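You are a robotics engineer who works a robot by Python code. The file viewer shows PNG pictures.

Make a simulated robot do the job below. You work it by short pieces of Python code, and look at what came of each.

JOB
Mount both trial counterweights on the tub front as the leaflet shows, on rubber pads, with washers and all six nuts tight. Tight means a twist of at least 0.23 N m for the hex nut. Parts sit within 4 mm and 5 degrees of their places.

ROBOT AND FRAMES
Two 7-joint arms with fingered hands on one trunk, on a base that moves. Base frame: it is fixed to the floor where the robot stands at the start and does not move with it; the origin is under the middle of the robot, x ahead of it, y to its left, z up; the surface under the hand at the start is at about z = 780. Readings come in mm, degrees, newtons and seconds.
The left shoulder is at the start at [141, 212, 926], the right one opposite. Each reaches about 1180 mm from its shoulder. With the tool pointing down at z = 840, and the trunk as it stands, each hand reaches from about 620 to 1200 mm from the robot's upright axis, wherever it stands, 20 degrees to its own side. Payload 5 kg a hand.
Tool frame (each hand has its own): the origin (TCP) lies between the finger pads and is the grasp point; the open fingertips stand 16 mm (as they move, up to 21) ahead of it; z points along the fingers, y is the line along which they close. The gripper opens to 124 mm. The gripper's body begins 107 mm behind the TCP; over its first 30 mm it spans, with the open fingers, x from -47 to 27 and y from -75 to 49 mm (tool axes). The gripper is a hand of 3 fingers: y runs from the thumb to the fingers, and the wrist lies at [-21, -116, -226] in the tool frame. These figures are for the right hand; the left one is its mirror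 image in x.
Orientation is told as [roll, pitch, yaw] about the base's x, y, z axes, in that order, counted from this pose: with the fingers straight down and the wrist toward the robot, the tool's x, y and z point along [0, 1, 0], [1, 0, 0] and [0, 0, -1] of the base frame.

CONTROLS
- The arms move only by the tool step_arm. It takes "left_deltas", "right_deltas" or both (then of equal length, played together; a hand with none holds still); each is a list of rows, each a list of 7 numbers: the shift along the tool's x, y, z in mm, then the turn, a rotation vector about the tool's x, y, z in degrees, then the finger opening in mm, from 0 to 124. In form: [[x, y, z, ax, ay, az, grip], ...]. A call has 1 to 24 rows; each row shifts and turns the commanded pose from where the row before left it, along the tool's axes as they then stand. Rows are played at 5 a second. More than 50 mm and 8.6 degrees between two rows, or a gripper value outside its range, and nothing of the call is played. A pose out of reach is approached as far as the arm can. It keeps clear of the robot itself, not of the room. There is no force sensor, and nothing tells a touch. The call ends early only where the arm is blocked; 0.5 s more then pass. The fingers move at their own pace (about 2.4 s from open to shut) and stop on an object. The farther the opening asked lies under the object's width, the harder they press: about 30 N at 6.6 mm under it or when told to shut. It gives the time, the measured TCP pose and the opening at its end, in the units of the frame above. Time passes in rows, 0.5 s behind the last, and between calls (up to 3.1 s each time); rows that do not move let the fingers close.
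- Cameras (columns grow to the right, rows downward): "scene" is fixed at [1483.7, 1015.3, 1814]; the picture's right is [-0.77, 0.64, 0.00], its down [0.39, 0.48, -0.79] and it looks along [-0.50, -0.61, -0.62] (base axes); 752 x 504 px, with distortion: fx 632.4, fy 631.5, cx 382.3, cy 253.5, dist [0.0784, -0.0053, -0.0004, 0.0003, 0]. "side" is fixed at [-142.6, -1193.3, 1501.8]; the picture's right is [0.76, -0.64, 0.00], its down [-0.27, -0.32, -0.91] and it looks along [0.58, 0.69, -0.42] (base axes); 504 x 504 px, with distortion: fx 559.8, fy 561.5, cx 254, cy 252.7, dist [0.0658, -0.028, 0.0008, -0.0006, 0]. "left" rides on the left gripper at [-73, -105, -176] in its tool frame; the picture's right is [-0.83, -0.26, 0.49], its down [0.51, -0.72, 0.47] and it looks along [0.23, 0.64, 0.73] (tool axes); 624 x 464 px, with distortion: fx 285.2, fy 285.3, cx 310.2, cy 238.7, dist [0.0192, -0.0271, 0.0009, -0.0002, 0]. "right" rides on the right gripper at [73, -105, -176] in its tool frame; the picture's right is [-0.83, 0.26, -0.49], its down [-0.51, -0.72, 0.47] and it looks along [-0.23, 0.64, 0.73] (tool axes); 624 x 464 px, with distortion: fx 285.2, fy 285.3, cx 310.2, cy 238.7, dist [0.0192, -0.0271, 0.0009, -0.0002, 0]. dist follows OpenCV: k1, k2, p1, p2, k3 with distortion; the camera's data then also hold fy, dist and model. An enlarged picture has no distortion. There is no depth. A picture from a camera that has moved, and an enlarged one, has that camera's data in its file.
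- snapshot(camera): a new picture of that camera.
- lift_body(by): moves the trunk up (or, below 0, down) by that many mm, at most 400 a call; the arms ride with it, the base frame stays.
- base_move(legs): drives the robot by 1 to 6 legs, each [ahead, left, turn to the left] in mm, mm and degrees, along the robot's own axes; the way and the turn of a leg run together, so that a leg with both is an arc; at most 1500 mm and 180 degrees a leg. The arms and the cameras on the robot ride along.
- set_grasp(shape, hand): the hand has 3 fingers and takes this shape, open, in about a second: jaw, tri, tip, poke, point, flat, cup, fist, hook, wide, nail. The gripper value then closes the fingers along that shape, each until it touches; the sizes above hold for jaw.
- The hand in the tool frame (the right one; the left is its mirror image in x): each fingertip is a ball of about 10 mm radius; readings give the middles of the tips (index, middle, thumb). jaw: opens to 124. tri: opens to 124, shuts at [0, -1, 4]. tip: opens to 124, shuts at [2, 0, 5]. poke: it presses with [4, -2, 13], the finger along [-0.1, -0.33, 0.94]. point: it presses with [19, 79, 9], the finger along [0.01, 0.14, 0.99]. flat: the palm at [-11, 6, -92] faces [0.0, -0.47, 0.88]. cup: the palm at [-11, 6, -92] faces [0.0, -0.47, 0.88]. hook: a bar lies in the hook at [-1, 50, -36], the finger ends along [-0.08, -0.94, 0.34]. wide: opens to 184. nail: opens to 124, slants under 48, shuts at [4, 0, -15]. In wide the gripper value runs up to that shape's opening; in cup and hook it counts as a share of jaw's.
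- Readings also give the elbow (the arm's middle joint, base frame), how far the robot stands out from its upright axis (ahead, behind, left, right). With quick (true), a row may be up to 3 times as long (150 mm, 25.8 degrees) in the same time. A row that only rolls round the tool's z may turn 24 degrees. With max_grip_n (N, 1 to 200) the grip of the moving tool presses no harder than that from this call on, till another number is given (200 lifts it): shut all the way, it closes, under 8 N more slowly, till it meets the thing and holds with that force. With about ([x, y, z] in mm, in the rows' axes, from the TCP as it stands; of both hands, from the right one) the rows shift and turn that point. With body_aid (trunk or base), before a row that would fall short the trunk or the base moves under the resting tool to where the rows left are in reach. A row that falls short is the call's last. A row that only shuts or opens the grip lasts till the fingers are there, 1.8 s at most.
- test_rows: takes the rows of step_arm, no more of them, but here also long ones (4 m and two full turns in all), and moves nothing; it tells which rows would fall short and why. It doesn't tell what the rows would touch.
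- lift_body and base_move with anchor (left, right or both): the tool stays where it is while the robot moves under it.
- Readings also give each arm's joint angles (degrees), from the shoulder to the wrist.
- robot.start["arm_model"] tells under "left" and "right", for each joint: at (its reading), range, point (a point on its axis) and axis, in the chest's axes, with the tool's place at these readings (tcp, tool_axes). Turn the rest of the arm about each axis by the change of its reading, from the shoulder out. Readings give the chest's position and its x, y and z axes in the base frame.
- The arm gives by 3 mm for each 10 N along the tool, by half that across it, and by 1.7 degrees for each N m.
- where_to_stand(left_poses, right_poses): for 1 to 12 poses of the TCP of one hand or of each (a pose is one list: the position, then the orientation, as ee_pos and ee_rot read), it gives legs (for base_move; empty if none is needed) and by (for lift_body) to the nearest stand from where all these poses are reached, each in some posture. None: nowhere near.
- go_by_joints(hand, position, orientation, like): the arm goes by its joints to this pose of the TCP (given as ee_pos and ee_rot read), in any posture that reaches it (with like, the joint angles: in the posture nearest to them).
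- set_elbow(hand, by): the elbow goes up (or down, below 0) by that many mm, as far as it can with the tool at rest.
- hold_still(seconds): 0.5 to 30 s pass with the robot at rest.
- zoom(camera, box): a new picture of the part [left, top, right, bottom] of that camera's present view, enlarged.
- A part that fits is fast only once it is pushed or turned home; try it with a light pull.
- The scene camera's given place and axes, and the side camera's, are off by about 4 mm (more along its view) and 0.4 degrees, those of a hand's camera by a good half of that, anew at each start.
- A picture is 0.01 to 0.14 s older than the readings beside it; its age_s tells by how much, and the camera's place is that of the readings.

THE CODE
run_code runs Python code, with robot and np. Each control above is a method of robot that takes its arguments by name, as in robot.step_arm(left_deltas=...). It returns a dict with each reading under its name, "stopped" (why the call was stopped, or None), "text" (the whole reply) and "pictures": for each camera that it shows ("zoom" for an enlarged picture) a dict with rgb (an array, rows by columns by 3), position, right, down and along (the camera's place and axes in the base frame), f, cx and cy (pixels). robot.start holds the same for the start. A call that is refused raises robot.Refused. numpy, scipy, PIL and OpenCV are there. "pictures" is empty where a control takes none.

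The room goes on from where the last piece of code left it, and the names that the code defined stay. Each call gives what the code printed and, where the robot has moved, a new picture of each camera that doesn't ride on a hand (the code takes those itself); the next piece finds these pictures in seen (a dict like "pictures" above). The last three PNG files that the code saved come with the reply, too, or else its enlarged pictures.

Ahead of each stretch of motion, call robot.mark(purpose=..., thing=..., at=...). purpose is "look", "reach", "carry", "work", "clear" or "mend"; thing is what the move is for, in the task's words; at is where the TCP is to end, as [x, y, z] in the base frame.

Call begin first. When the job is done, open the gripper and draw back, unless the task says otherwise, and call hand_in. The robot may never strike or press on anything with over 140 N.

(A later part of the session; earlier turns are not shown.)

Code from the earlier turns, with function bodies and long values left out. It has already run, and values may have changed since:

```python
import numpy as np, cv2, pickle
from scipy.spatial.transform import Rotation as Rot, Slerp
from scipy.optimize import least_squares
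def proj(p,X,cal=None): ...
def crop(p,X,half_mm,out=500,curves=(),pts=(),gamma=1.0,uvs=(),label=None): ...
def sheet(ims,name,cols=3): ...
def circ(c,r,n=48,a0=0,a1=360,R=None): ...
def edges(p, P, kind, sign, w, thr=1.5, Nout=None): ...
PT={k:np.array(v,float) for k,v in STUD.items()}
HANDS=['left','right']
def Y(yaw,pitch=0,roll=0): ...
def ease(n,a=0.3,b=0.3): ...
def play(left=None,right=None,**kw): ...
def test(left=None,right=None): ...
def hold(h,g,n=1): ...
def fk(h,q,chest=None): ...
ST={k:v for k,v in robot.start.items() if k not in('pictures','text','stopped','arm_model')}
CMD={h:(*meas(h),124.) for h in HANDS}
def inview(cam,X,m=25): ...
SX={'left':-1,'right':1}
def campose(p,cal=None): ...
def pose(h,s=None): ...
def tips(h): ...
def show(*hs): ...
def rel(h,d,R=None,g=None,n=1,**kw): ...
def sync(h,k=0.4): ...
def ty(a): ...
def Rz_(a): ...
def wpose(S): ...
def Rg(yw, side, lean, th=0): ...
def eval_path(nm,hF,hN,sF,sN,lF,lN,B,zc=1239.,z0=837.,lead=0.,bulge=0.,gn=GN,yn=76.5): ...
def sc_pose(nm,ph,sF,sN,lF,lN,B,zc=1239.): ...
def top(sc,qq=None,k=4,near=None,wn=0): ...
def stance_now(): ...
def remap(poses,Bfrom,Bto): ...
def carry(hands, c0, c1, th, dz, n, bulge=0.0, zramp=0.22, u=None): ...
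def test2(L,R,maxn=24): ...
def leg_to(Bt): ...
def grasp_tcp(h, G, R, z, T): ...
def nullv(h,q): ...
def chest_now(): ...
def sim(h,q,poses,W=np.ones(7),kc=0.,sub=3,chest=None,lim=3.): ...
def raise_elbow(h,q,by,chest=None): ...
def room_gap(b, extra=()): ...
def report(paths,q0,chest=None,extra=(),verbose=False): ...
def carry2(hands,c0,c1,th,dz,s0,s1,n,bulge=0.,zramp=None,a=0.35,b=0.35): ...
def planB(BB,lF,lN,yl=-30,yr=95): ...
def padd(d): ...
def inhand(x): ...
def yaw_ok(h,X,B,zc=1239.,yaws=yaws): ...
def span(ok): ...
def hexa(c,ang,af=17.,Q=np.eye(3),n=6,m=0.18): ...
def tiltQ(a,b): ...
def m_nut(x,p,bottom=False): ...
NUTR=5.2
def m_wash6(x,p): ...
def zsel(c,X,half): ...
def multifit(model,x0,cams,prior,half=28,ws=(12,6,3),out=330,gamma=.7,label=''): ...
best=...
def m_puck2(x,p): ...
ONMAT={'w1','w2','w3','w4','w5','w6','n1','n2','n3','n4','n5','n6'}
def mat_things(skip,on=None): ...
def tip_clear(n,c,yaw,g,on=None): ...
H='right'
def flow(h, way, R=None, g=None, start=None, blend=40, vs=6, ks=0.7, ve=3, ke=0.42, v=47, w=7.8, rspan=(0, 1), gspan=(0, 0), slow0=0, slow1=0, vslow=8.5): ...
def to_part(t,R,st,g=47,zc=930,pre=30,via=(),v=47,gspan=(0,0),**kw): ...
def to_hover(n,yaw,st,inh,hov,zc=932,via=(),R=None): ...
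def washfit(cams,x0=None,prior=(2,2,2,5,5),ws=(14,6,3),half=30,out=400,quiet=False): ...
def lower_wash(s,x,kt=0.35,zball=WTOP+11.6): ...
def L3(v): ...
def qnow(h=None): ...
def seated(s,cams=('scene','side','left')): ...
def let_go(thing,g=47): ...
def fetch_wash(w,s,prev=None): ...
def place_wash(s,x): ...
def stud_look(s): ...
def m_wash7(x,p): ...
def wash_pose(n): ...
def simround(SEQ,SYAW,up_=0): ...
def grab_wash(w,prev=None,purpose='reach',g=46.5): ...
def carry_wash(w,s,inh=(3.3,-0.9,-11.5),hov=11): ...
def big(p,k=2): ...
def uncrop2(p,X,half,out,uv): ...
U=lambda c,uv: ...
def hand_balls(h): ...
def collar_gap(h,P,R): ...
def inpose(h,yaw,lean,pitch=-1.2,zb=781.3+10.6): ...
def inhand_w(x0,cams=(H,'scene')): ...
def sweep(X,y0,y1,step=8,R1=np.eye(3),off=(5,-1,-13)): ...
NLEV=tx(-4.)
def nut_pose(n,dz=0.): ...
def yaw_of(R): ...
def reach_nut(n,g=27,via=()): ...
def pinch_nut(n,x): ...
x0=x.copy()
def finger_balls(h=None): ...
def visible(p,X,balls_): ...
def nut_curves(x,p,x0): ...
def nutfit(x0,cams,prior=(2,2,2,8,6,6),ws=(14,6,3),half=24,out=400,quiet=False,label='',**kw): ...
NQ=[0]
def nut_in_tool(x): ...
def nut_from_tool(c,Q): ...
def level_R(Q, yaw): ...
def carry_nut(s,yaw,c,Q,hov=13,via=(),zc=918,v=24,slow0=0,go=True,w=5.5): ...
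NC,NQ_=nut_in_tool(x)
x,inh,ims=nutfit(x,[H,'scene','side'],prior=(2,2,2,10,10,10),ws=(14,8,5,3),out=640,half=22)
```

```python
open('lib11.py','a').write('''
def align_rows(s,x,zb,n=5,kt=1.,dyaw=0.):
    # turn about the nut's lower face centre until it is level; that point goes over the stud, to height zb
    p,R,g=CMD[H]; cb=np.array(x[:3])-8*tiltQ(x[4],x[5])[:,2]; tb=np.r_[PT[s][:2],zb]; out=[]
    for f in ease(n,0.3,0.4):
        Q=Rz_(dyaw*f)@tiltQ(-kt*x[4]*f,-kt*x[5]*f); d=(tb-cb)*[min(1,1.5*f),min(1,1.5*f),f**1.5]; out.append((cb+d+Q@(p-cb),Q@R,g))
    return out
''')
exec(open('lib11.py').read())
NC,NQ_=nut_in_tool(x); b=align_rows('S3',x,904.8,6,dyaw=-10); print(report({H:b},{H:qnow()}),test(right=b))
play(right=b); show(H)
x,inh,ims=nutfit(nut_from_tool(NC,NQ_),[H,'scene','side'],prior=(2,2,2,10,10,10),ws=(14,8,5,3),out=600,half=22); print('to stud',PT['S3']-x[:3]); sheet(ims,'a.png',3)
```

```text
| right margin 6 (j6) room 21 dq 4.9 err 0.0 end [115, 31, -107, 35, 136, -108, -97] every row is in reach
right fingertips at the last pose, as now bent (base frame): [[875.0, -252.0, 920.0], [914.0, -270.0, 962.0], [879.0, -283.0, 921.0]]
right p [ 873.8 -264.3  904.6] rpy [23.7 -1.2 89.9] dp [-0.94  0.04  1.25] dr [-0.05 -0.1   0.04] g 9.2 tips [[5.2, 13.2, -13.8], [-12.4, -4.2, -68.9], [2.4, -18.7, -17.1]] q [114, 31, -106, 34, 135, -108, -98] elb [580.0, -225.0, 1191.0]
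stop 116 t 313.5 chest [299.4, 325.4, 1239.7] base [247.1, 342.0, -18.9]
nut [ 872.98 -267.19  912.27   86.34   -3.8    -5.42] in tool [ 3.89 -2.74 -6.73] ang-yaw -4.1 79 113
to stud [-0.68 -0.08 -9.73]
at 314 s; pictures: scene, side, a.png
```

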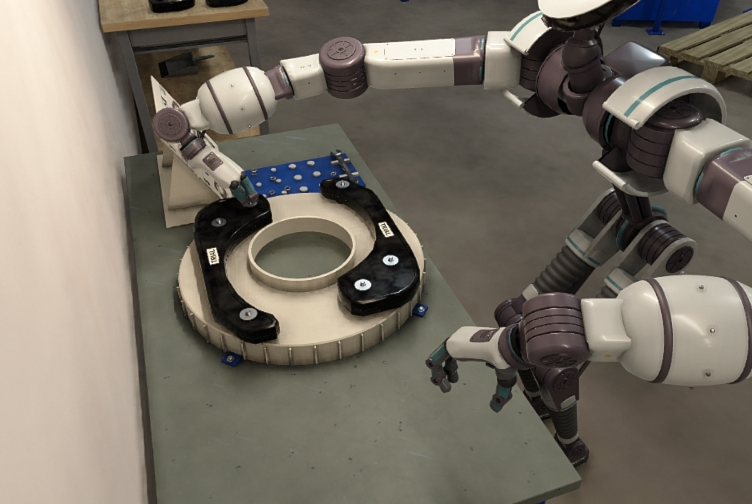

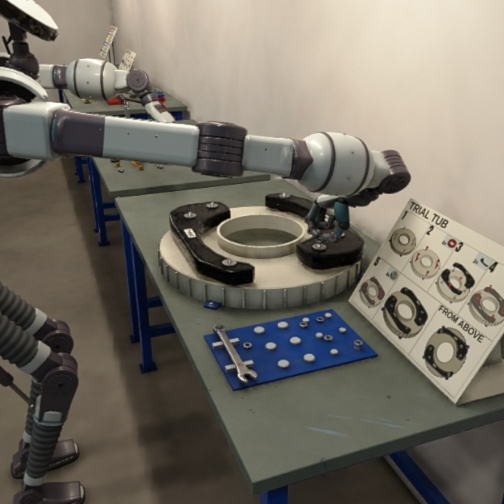

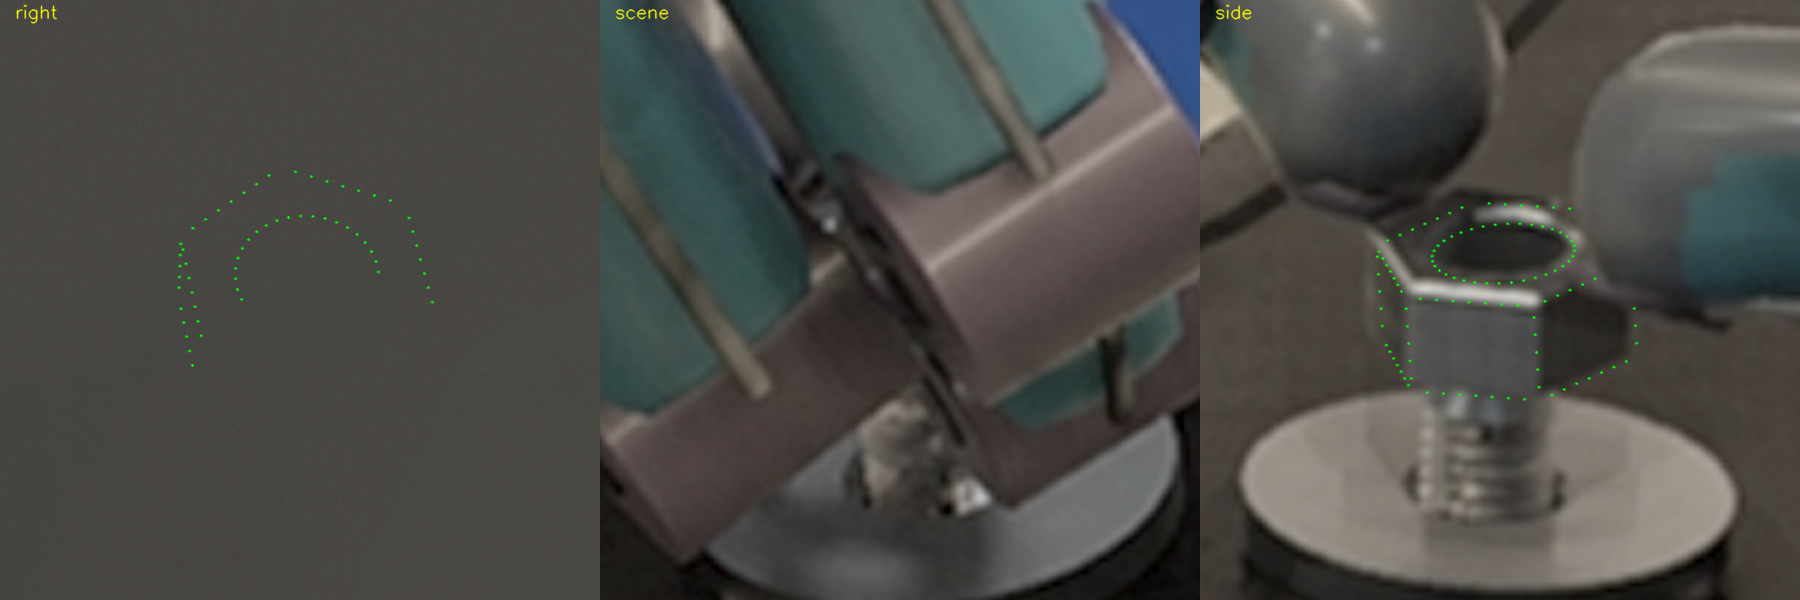

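```python
open('lib11.py','a').write('''
def turn_rows(c,dyaw,dz=0.,w=8.3,a=0.2,b=0.25,start=None,g=None,n=None,dxy=(0,0)):
    # turn the commanded pose about the upright axis through c
    p,R,g0=start or CMD[H]; c=np.r_[np.asarray(c,float)[:2],0.]; m=n or max(1,int(abs(dyaw)/w))
    while np.diff(np.r_[0,ease(m,a,b)]).max()*abs(dyaw)>w: m+=1
    return [(c+Rz_(dyaw*f)@(p-c)+np.r_[dxy,dz]*f,Rz_(dyaw*f)@R,g0 if g is None else g) for f in ease(m,a,b)]
''')
exec(open('lib11.py').read())
cc=CMD[H][0]+CMD[H][1]@NC
b=turn_rows(cc,-80,w=6); print(len(b),report({H:b},{H:qnow()},verbose=True),test(right=b))
b2=turn_rows(cc,-120,start=b[-1]); print(report({H:b+b2},{H:qnow()}))
```

```text
[[ 114   31 -106   33  136 -108  -97  580 -224 1190]
 [ 114   33 -106   35  137 -106  -93  571 -233 1190]
 [ 114   35 -105   38  138 -102  -88  557 -245 1192]
 [ 114   37 -104   41  140  -98  -83  541 -259 1194]
 [ 114   40 -104   44  141  -93  -78  524 -272 1196]
 [ 114   43 -104   48  142  -89  -73  506 -284 1198]
 [ 115   45 -104   52  142  -84  -68  487 -296 1201]
 [ 115   48 -104   56  143  -79  -64  468 -306 1203]
 [ 115   50 -104   59  143  -73  -59  449 -315 1206]
 [ 116   53 -104   63  142  -68  -54  431 -324 1209]
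 [ 116   55 -105   67  142  -63  -49  412 -331 1213]
 [ 117   57 -106   71  141  -57  -43  395 -337 1217]
 [ 118   59 -108   74  139  -52  -37  379 -342 1221]
 [ 119   61 -109   77  137  -47  -32  367 -345 1225]
 [ 120   62 -110   79  135  -44  -28  359 -347 1229]
 [ 121   62 -111   80  135  -43  -27  356 -348 1230]]
16  | right margin 7 (j6) room 17 dq 5.8 err 0.0 end [121, 62, -111, 80, 135, -43, -27] every row is in reach
right fingertips at the last pose, as now bent (base frame): [[888.0, -266.0, 920.0], [877.0, -308.0, 962.0], [858.0, -275.0, 921.0]]
 | right margin 3 (j3) room 17 dq 32.0 err 0.0 end [130, 49, -123, 104, 54, -89, 161]
at 314 s; pictures: scene, side
```

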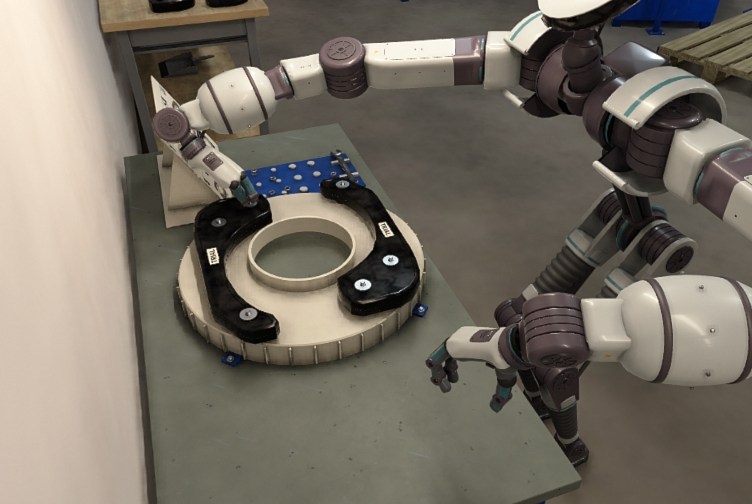

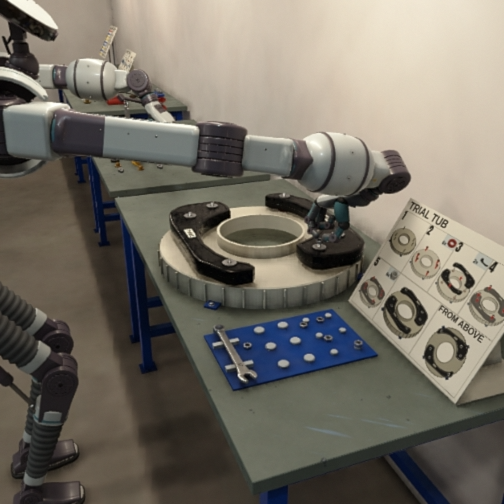

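```python
q=qnow(); _,_,J=fk(H,q); W=J[5][0]; ax=J[5][1]; print(W,ax,pose(H)[0]+pose(H)[1]@np.array([-21,-116,-226.]))
e1=np.cross(ax,[0,0,1.]); e1/=np.linalg.norm(e1); Rw=np.c_[e1,np.cross(ax,e1),ax]
LC=np.array([998,-446,1048.]); cur=[circ(W+ax*s_,42,40,R=Rw) for s_ in(-48,48)]
ims=[crop(zsel(c,W-[0,0,30],130),W-[0,0,30],130,700,curves=cur,pts=[LC,W]) for c in('scene','side')]; sheet(ims,'a.png')
def cyl_gap(C,A,X,r=45,hl=52):
    d=X-C; t=d@A; rad=np.linalg.norm(d-t[:,None]*A,axis=1); return np.hypot(np.maximum(abs(t)-hl,0),np.maximum(rad-r,0)).min()
LE=np.array([np.array([858,-392,783])+s_*np.array([-141,-392,0])+t_*np.array([140,-53,265]) for s_ in np.linspace(0,.4,20) for t_ in np.linspace(.6,1,20)])
print([round(cyl_gap(*fk(H,o[0])[2][5],LE)) for o in sim(H,q,b)])
```

```text
[ 982.8  -384.48 1101.56] [-0.36 -0.78 -0.51] [ 983.64 -384.58 1100.68]
[13, 7, 13, 22, 33, 44, 56, 68, 82, 96, 110, 124, 138, 150, 158, 160]
at 314 s; pictures: a.png
```

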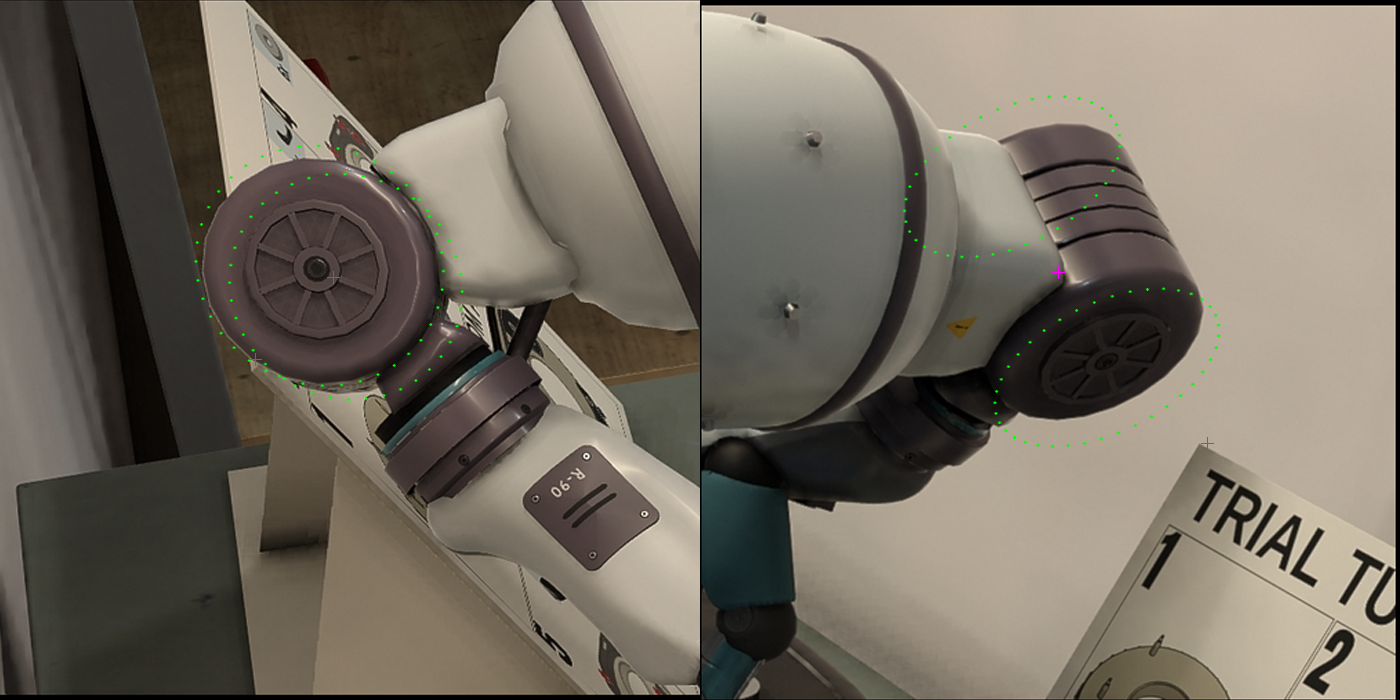

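```python
play(right=b); show(H)
x,inh,ims=nutfit(nut_from_tool(NC,NQ_),[H,'scene','side'],prior=(2,2,2,10,10,10),ws=(18,12,8,5,3),out=600,half=22); print('to stud',PT['S3']-x[:3]); sheet(ims,'a.png',3)
```

```text
right p [ 875.9 -268.3  904.4] rpy [24.  -1.3 10. ] dp [-0.01 -0.52  1.01] dr [ 0.29 -0.04  0.13] g 9.2 tips [[5.2, 13.2, -13.8], [-12.4, -4.2, -68.9], [2.4, -18.7, -17.1]] q [118, 63, -106, 80, 132, -44, -25] elb [354.0, -349.0, 1221.0]
stop 117 t 317.1 chest [300.8, 323.4, 1236.9] base [247.2, 342.0, -18.9]
nut [ 873.53 -266.36  912.73    9.13   -5.34   -2.31] in tool [ 5.53 -1.86 -6.74] ang-yaw -1.5 119 172
to stud [ -1.23  -0.91 -10.2 ]
at 317 s; pictures: scene, side, a.png
```

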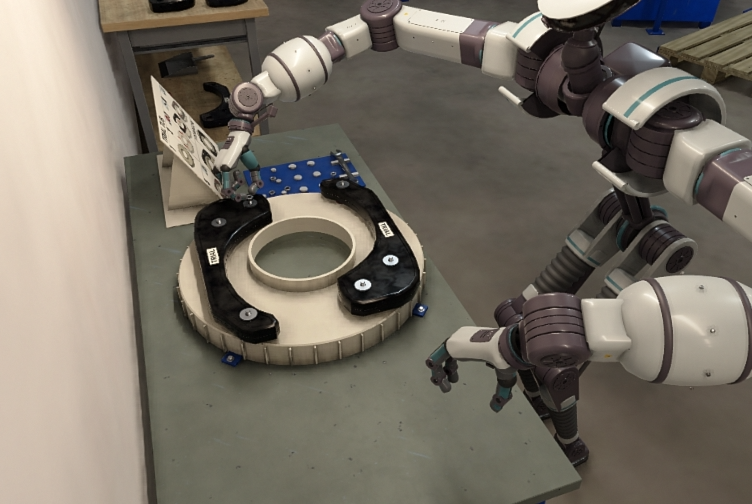

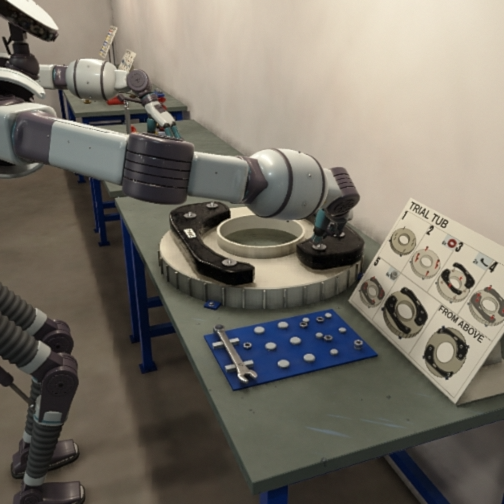

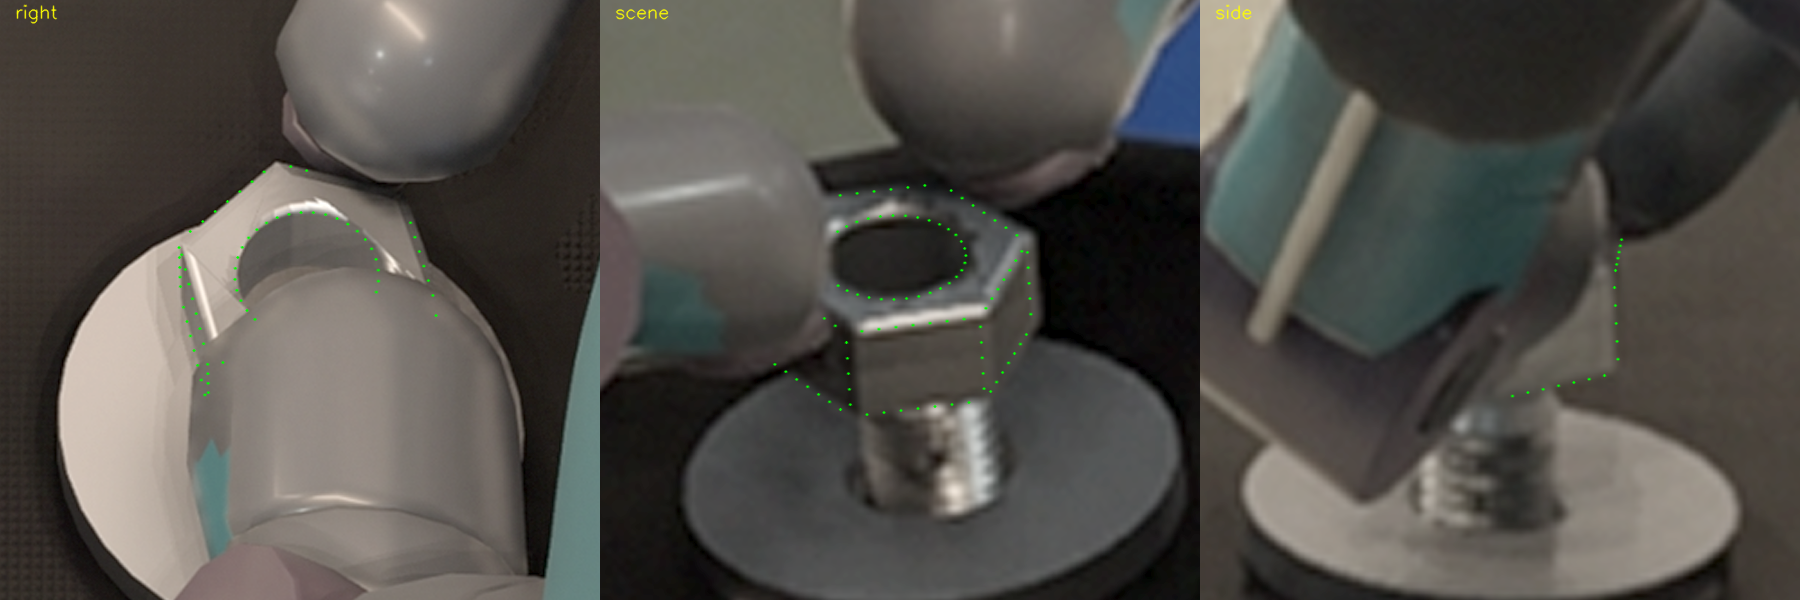

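```python
NC,NQ_=nut_in_tool(x); b=align_rows('S3',x,900.8,5,kt=0.7)
play(right=b); show(H)
x,inh,ims=nutfit(nut_from_tool(NC,NQ_),[H,'scene','side'],prior=(2,2,2,10,10,10),ws=(18,12,8,5,3),out=600,half=22); print('to stud',PT['S3']-x[:3]); sheet(ims,'a.png',3)
```

```text
right p [ 873.3 -268.2  900.8] rpy [27.5 -0.1 10. ] dp [-1.08 -0.36  1.56] dr [-0.24  0.13  0.23] g 9.3 tips [[5.2, 13.2, -13.8], [-12.4, -4.2, -68.9], [2.4, -18.7, -17.1]] q [117, 62, -105, 78, 136, -47, -27] elb [359.0, -348.0, 1213.0]
stop 118 t 318.2 chest [300.8, 323.3, 1236.9] base [247.1, 342.0, -18.9]
nut [ 871.69 -266.88  909.02   10.81    0.15    0.02] in tool [ 5.16 -1.33 -6.52] ang-yaw 0.7 137 166
to stud [ 0.61 -0.39 -6.48]
at 318 s; pictures: scene, side, a.png
```

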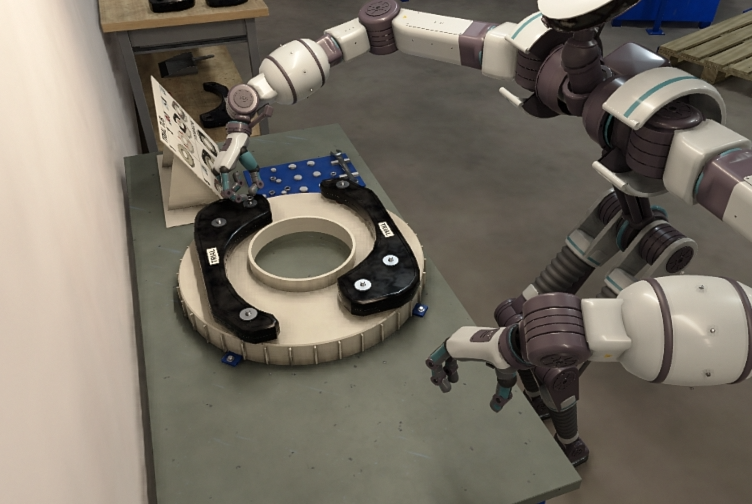

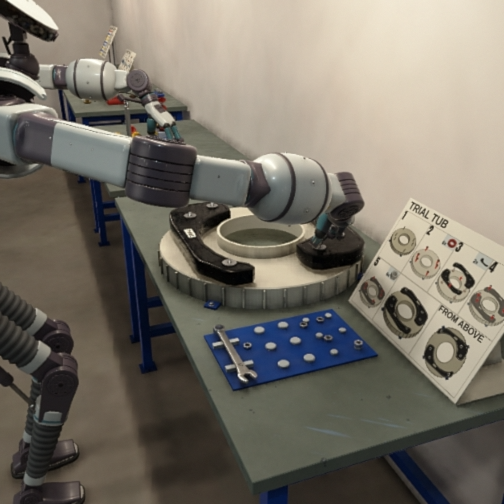

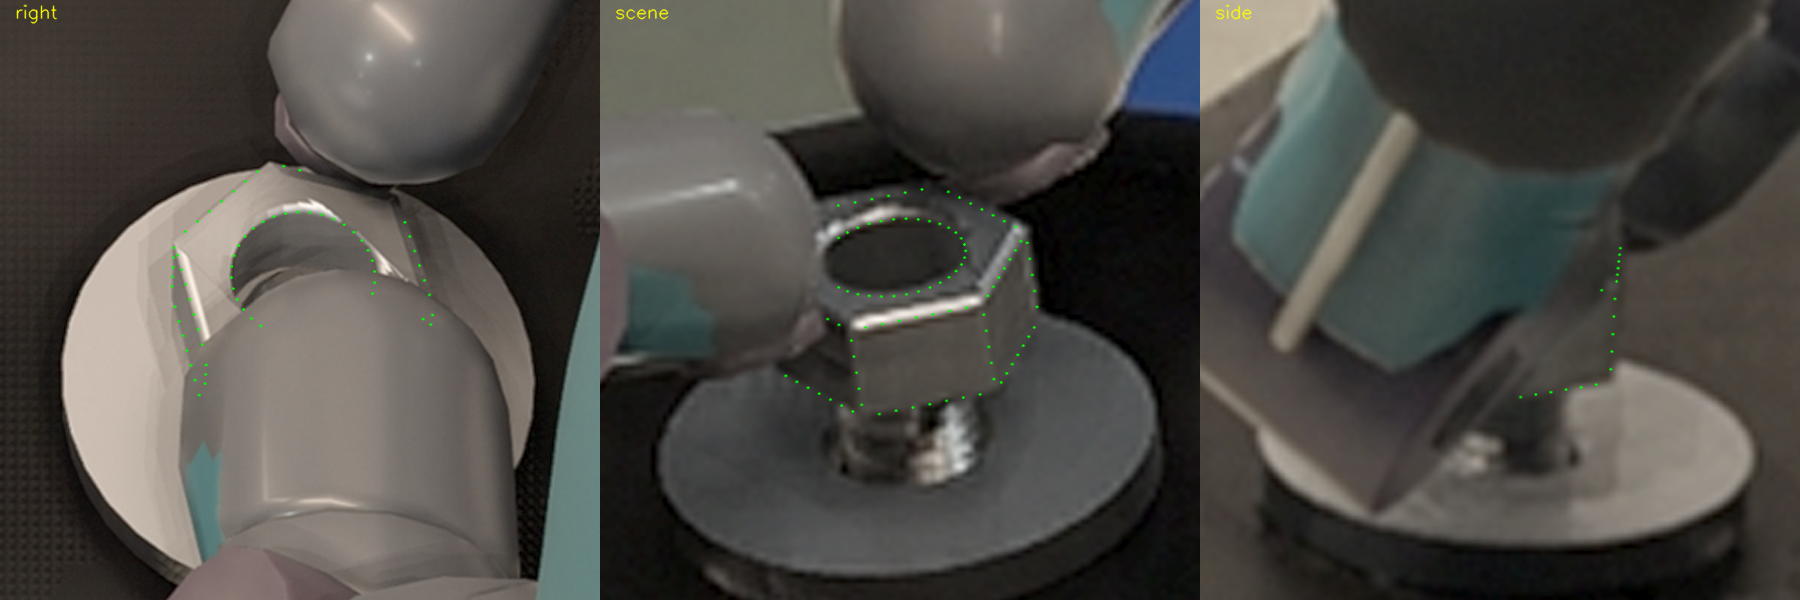

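```python
robot.mark(purpose='work',thing='hex nut',at=L3(CMD[H][0]-[0,0,3]))
NC,NQ_=nut_in_tool(x); play(right=rel(H,[0.5,-0.3,-2.8],n=2)); show(H)
x,inh,ims=nutfit(x-[0,0,1,0,0,0],[H,'scene','side'],prior=(2,2,2,10,10,10),ws=(24,14,8,5,3),out=600,half=22); print('to stud',PT['S3']-x[:3]); sheet(ims,'a.png',3)
```

```text
right p [ 874.9 -269.1  897.7] rpy [27.5 -0.2 10.1] dp [ 0.07 -0.93  1.21] dr [-0.2   0.08  0.28] g 9.5 tips [[5.2, 13.2, -13.8], [-12.4, -4.2, -68.9], [2.4, -18.7, -17.1]] q [116, 62, -105, 77, 136, -47, -27] elb [360.0, -352.0, 1211.0]
stop 119 t 318.8 chest [300.5, 323.4, 1236.9] base [247.1, 342.0, -18.9]
nut [ 873.04 -267.55  906.35    9.2    -1.18    1.07] in tool [ 5.62 -1.58 -6.83] ang-yaw -1.0 114 169
to stud [-0.74  0.27 -3.81]
at 319 s; pictures: scene, side, a.png
```

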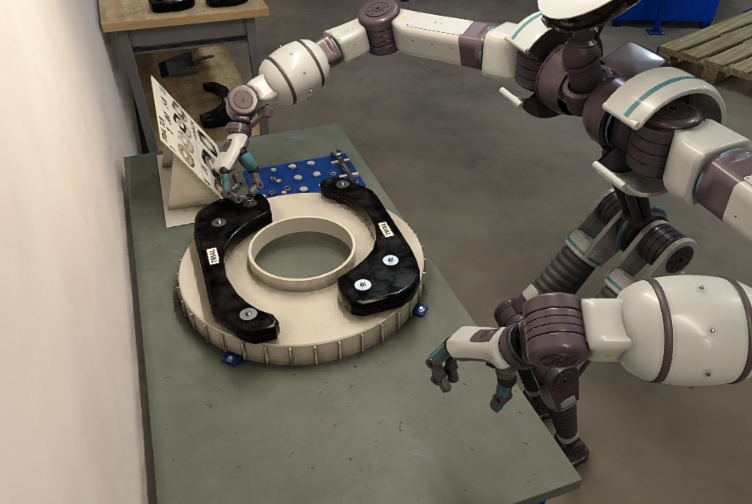

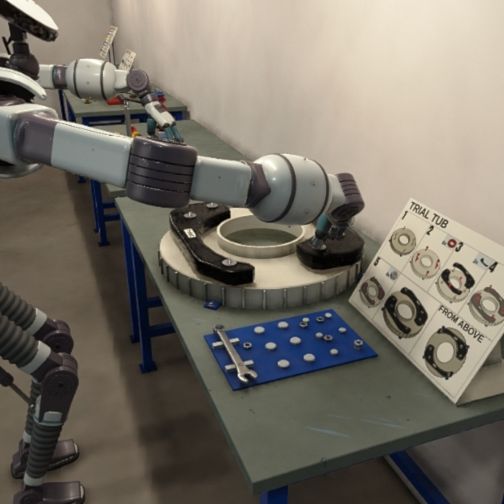

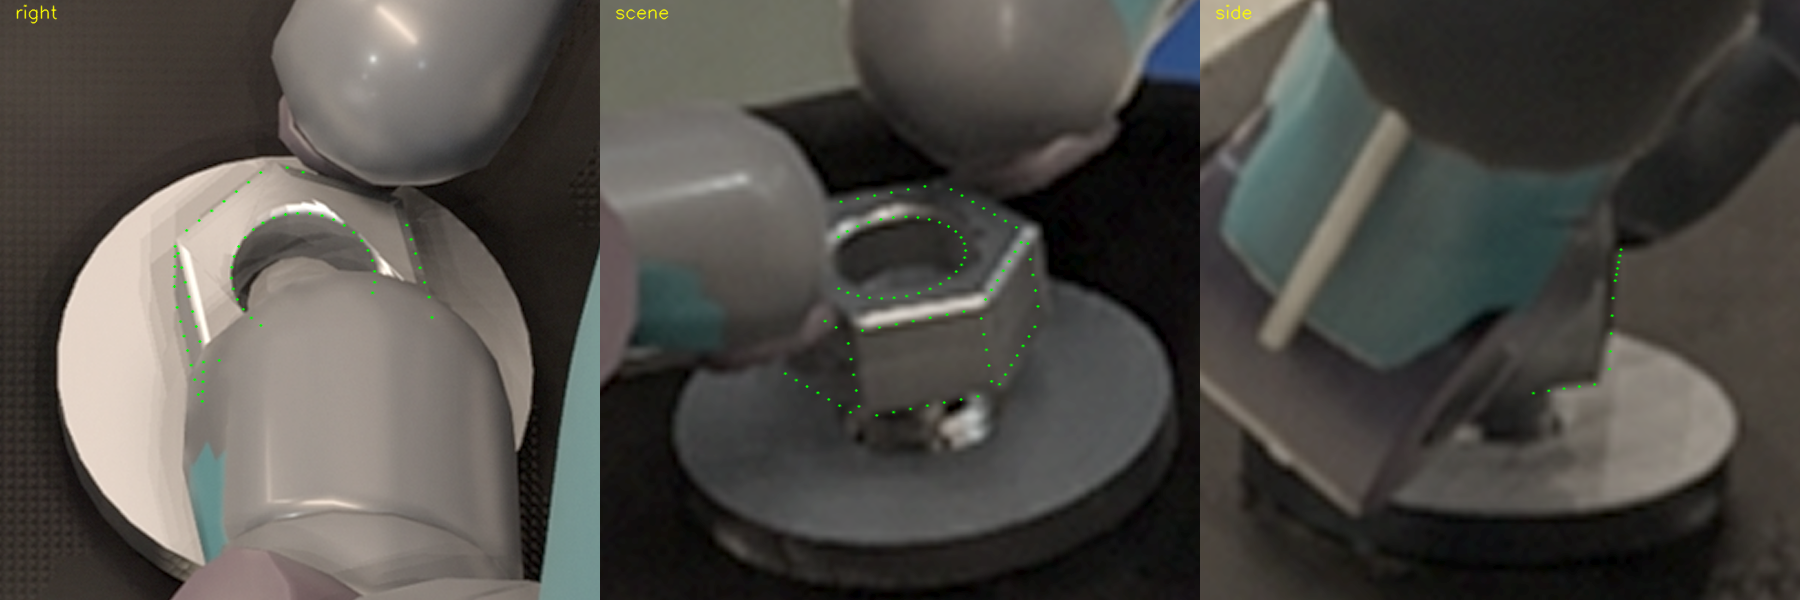

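```python
play(right=hold(H,29,1)); show(H)
for z0 in (906,904,902):
    x_,inh,ims_=nutfit([*PT['S3'][:2],z0,9.5,0,0],[H,'scene','side'],prior=(1,1,2,10,3,3),ws=(18,12,8,5,3),out=600,half=22)
    if z0==906 or NQ[0]>best: best=NQ[0]; x,ims=x_,ims_
print('to stud',PT['S3']-x[:3]); sheet(ims,'a.png',3)
```

```text
right p [ 875.4 -269.2  896.8] rpy [27.5 -0.1 10. ] dp [ 0.49 -1.04  0.31] dr [-0.25  0.13  0.21] g 30.0 tips [[5.2, 25.3, -15.1], [-12.7, -3.6, -57.7], [3.2, -26.2, -15.6]] q [116, 62, -105, 77, 136, -47, -27] elb [362.0, -346.0, 1212.0]
stop 120 t 320.0 chest [300.8, 323.3, 1236.9] base [247.1, 342.0, -18.9]
nut [ 872.78 -267.63  906.91    7.98    0.22   -0.58] in tool [ 6.41 -2.25 -8.07] ang-yaw -2.1 164 243
nut [ 872.79 -267.61  906.95    8.02    0.2    -0.46] in tool [ 6.45 -2.24 -8.09] ang-yaw -2.1 167 246
nut [ 870.98 -269.57  904.92    6.3    -1.65   -0.52] in tool [ 4.08 -4.37 -7.04] ang-yaw -3.8 157 227
to stud [ 1.32  2.29 -2.38]
at 320 s; pictures: scene, side, a.png
```

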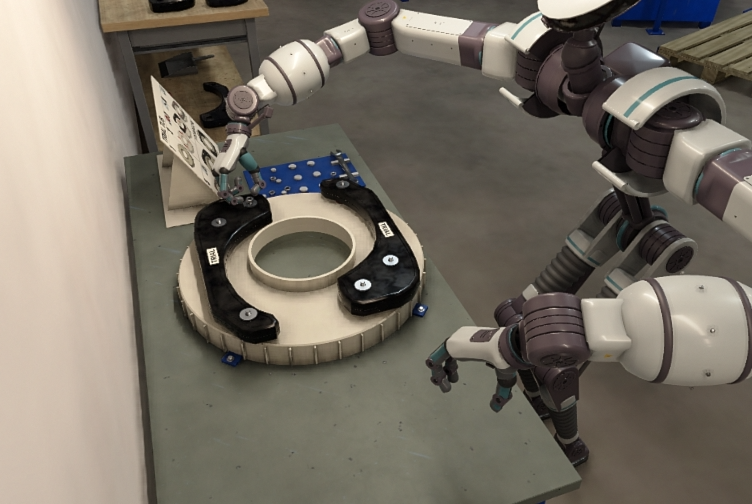

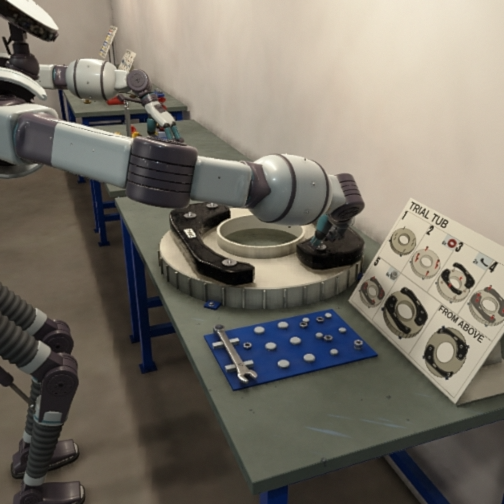

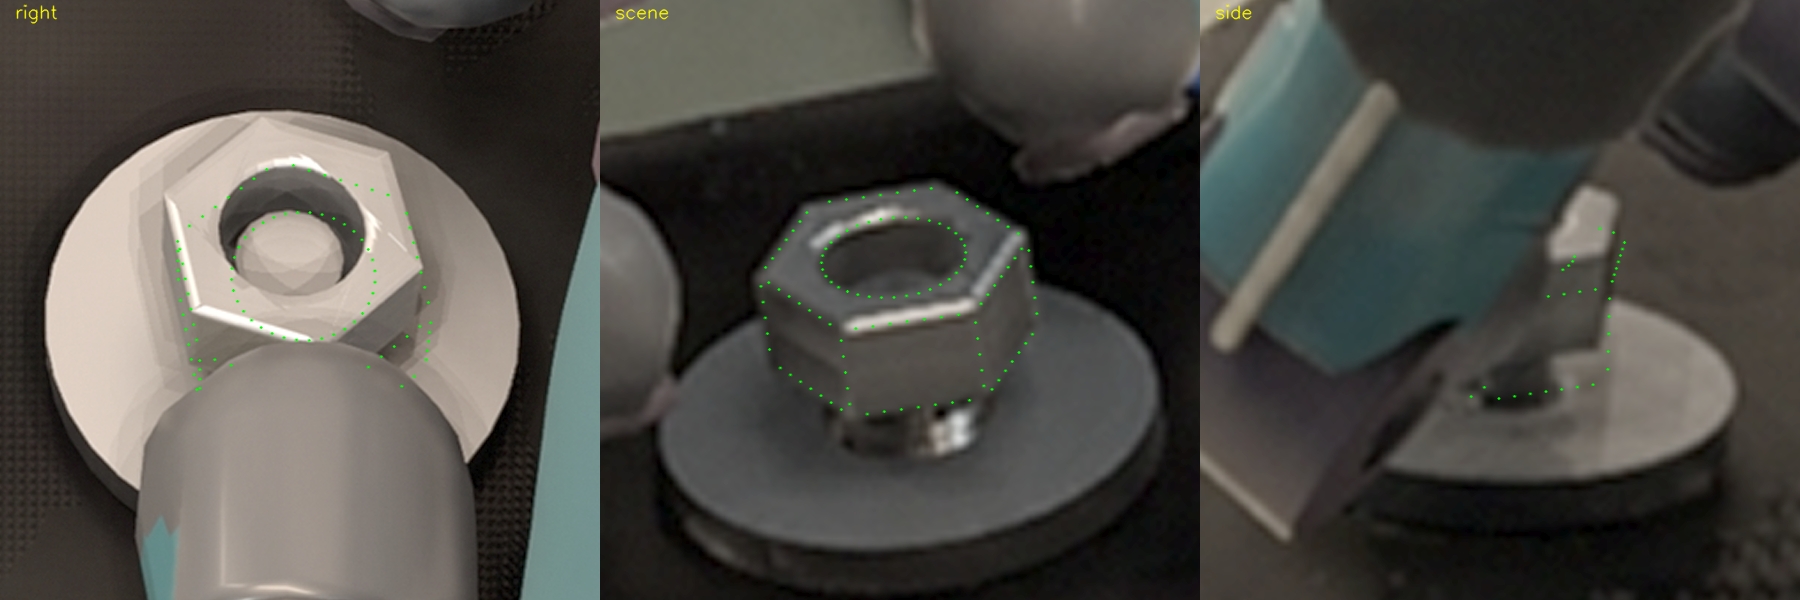

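```python
open('lib11.py','a').write('''
TMID=np.array([4.1,-1.9,-15.4])
def about_path(c0,R0_,c1,R1,g,off=None,w=8.3,a=0.25,b=0.3,n=None,lift=0.):
    off=TMID if off is None else off; r=Rot.from_matrix(R1@R0_.T).as_rotvec(); ang=np.degrees(np.linalg.norm(r)); m=n or max(1,int(ang/w))
    while np.diff(np.r_[0,ease(m,a,b)]).max()*ang>w: m+=1
    out=[]
    for f in ease(m,a,b):
        R=Rot.from_rotvec(r*f).as_matrix()@R0_; out.append((c0+(c1-c0)*f+[0,0,lift*4*f*(1-f)]-R@off,R,g))
    return out
def cmd_mid(off=None): return CMD[H][0]+CMD[H][1]@(TMID if off is None else off)
def meas_mid(off=None): P,R=pose(H); return P+R@(TMID if off is None else off)
def nut_on(s,z0,ang,cams=None,**kw):
    x,inh,ims=nutfit([*PT[s][:2],z0,ang,0,0],cams or [H,'scene','side','left'],prior=(0.5,0.5,2,15,1,1),ws=(14,8,5,3),half=22,label=s,**kw); return x,ims
''')
exec(open('lib11.py').read())
sync(H,0.6); S='S3'; c1=np.r_[PT[S][:2]+[0.2,-0.1],907.0]; R1=Y(68-3.5)@NLEV
b=about_path(cmd_mid(),CMD[H][1],c1,R1,30); print(len(b),report({H:b},{H:qnow()}))
b2=turn_rows(c1,-180,-1.6,start=b[-1],g=0); print(len(b2),report({H:b+b2},{H:qnow()}),test(right=b+b2))
play(right=b); show(H); print('mid',meas_mid(),c1)
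x,ims=nut_on(S,906.9,8); sheet(ims,'a.png',3)
```

```text
9  | right margin 27 (j5) room 118 dq 8.0 err 0.0 end [113, 56, -97, 71, 132, -67, -81]
26  | right margin 7 (j6) room 118 dq 19.9 err 0.0 end [119, 43, -106, 88, 65, -107, 140] every row is in reach
right fingertips at the last pose, as now bent (base frame): [[861.0, -292.0, 907.0], [858.0, -255.0, 948.0], [881.0, -245.0, 905.0]]
right p [ 877.  -265.2  892.3] rpy [-0.2 -4.  64.4] dp [-0.45  1.24  0.53] dr [-0.07 -0.16 -0.08] g 29.2 tips [[3.8, 25.4, -13.3], [-12.9, -4.0, -57.5], [3.2, -26.2, -15.6]] q [112, 56, -97, 71, 132, -66, -81] elb [408.0, -334.0, 1202.0]
stop 121 t 322.2 chest [300.3, 325.2, 1240.9] base [247.1, 341.9, -18.9]
mid [ 872.01 -266.12  907.52] [ 872.5  -267.38  907.  ]
nut [ 872.75 -266.5   906.15    8.75    0.52   -1.42] in tool [  3.27  -2.02 -14.04] ang-yaw 4.3 128 167
at 322 s; pictures: scene, side, a.png
```

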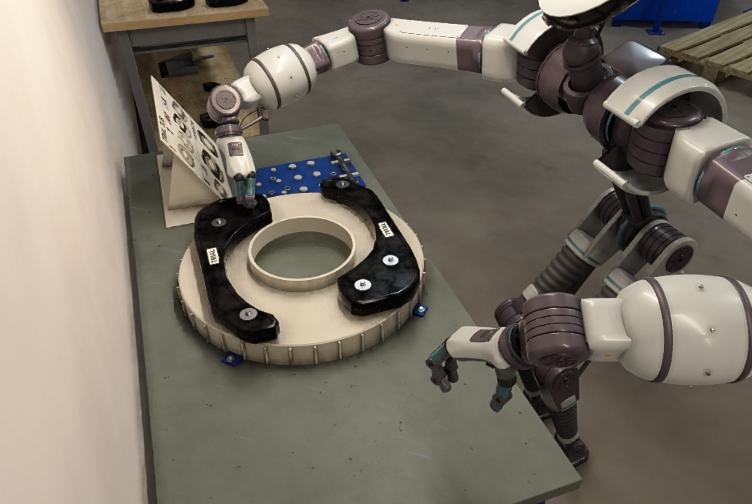

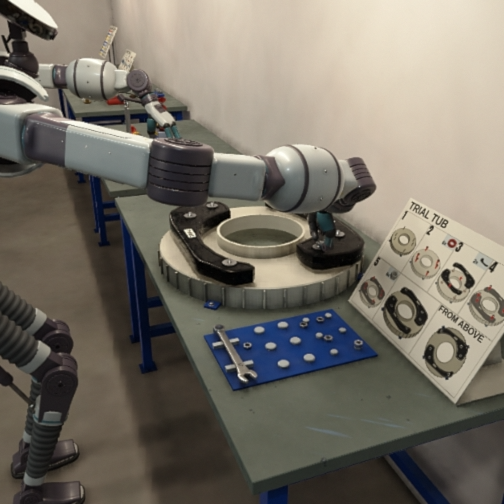

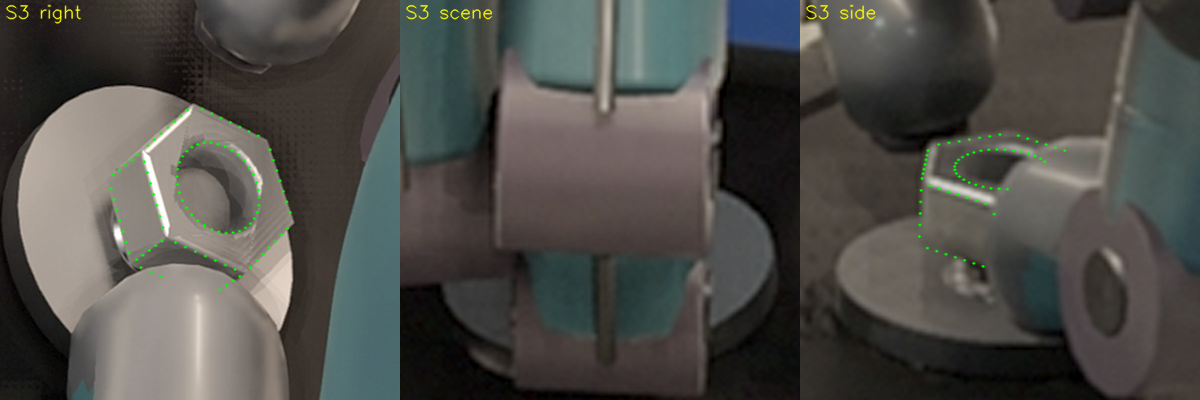

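```python
p,R,g=CMD[H]; d=c1-meas_mid(); d[:2]*=0.7
robot.mark(purpose='work',thing='hex nut',at=L3(p+d-[0,0,2]))
play(right=[(p+d,R,0)]*2,max_grip_n=8); show(H); print('mid',meas_mid(),c1)
cc=cmd_mid(); b=turn_rows(cc,-172,-1.8,w=8.5,a=0.1,b=0.12); print(len(b))
play(right=b); show(H); print('mid',meas_mid(),c1)
x,ims=nut_on(S,906.2,8-172,out=500); sheet(ims,'a.png',3)
```

```text
right p [ 876.5 -266.9  891.3] rpy [-0.  -4.  64.3] dp [-1.33  0.46  0.08] dr [-0.04 -0.01 -0.18] g 15.5 tips [[4.6, 16.4, -14.3], [-12.9, -4.0, -57.5], [2.6, -19.8, -16.6]] q [112, 56, -97, 71, 132, -67, -81] elb [410.0, -334.0, 1196.0]
stop 122 t 323.0 chest [300.3, 325.3, 1240.9] base [247.1, 342.0, -18.9]
mid [ 871.51 -267.77  906.56] [ 872.5  -267.38  907.  ]
22
right p [ 868.2 -269.4  894.4] rpy [   0.6   -4.  -107.5] dp [0.19 0.47 4.99] dr [-0.16 -0.62  0.03] g 10.2 tips [[6.4, 12.7, -13.5], [-11.9, -3.5, -70.9], [2.5, -19.1, -17.5]] q [120, 45, -108, 91, 62, -103, 135] elb [490.0, -295.0, 1231.0]
stop 123 t 327.7 chest [300.3, 324.6, 1238.8] base [247.1, 342.0, -18.9]
mid [ 872.87 -267.74  909.72] [ 872.5  -267.38  907.  ]
nut [ 872.52 -267.57  906.19 -163.59    0.16    1.48] in tool [  3.68  -2.2  -11.88] ang-yaw 3.9 79 101
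at 328 s; pictures: scene, side, a.png
```

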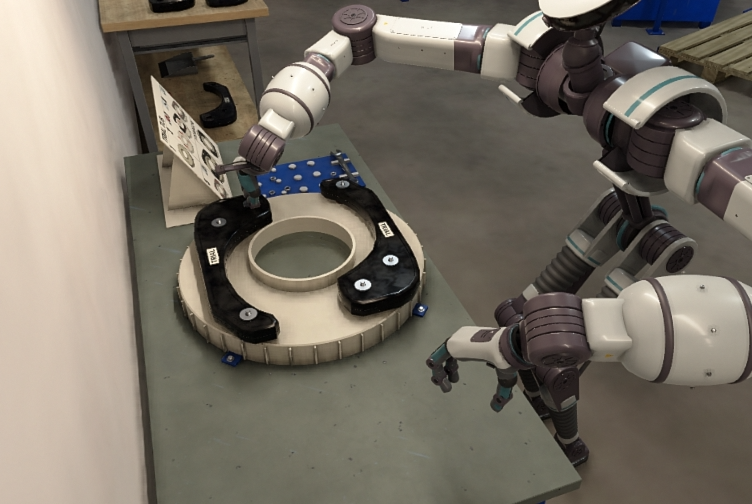

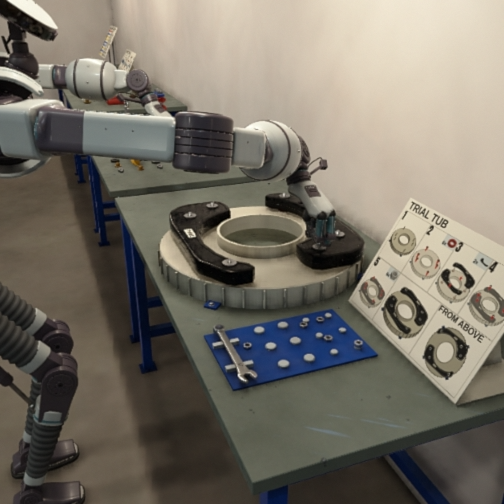

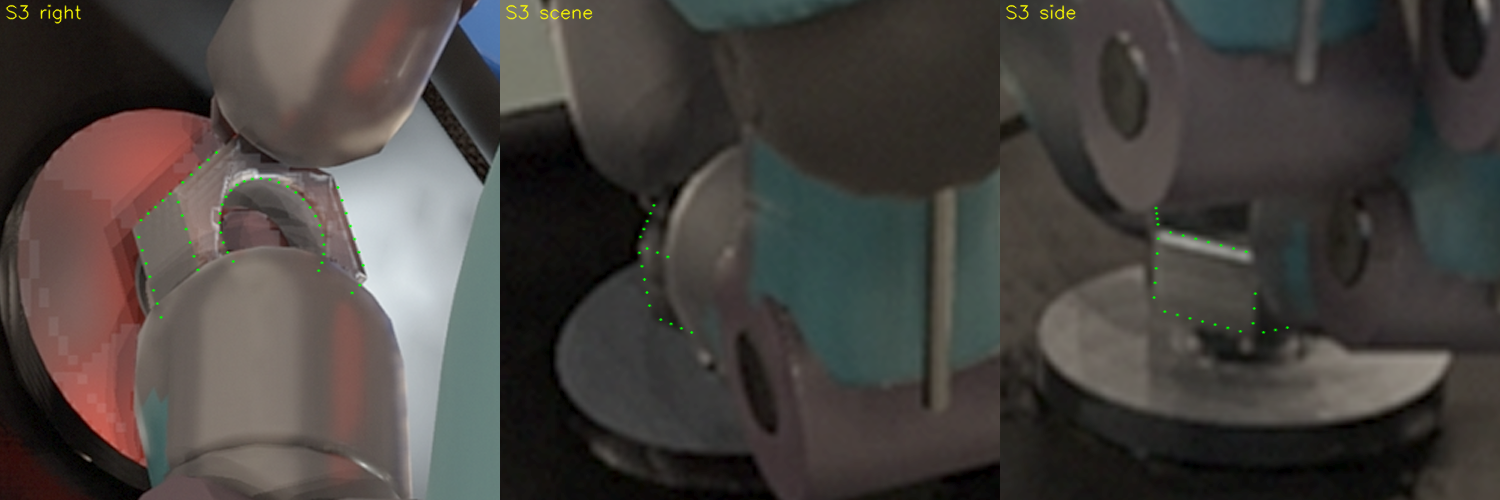

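```python
play(right=hold(H,32,1)); show(H); print('mid',meas_mid(),cmd_mid())
x,ims=nut_on(S,906.2,8-172,out=500); sheet(ims,'a.png',3)
```

```text
right p [ 868.  -269.8  890.2] rpy [   0.1   -3.8 -107.4] dp [-0.02  0.08  0.75] dr [ 0.21 -0.15  0.13] g 32.6 tips [[3.4, 26.2, -14.4], [-12.6, -3.4, -59.0], [3.0, -27.6, -16.4]] q [120, 45, -108, 91, 62, -103, 135] elb [493.0, -295.0, 1230.0]
stop 124 t 329.1 chest [300.5, 324.4, 1238.8] base [247.1, 342.0, -18.9]
mid [ 872.78 -268.23  905.45] [ 872.84 -268.26  904.68]
nut [ 872.44 -267.9   905.73 -163.39    0.3     0.78] in tool [  3.68  -2.1  -15.7 ] ang-yaw 4.0 129 161
at 329 s; pictures: scene, side, a.png
```

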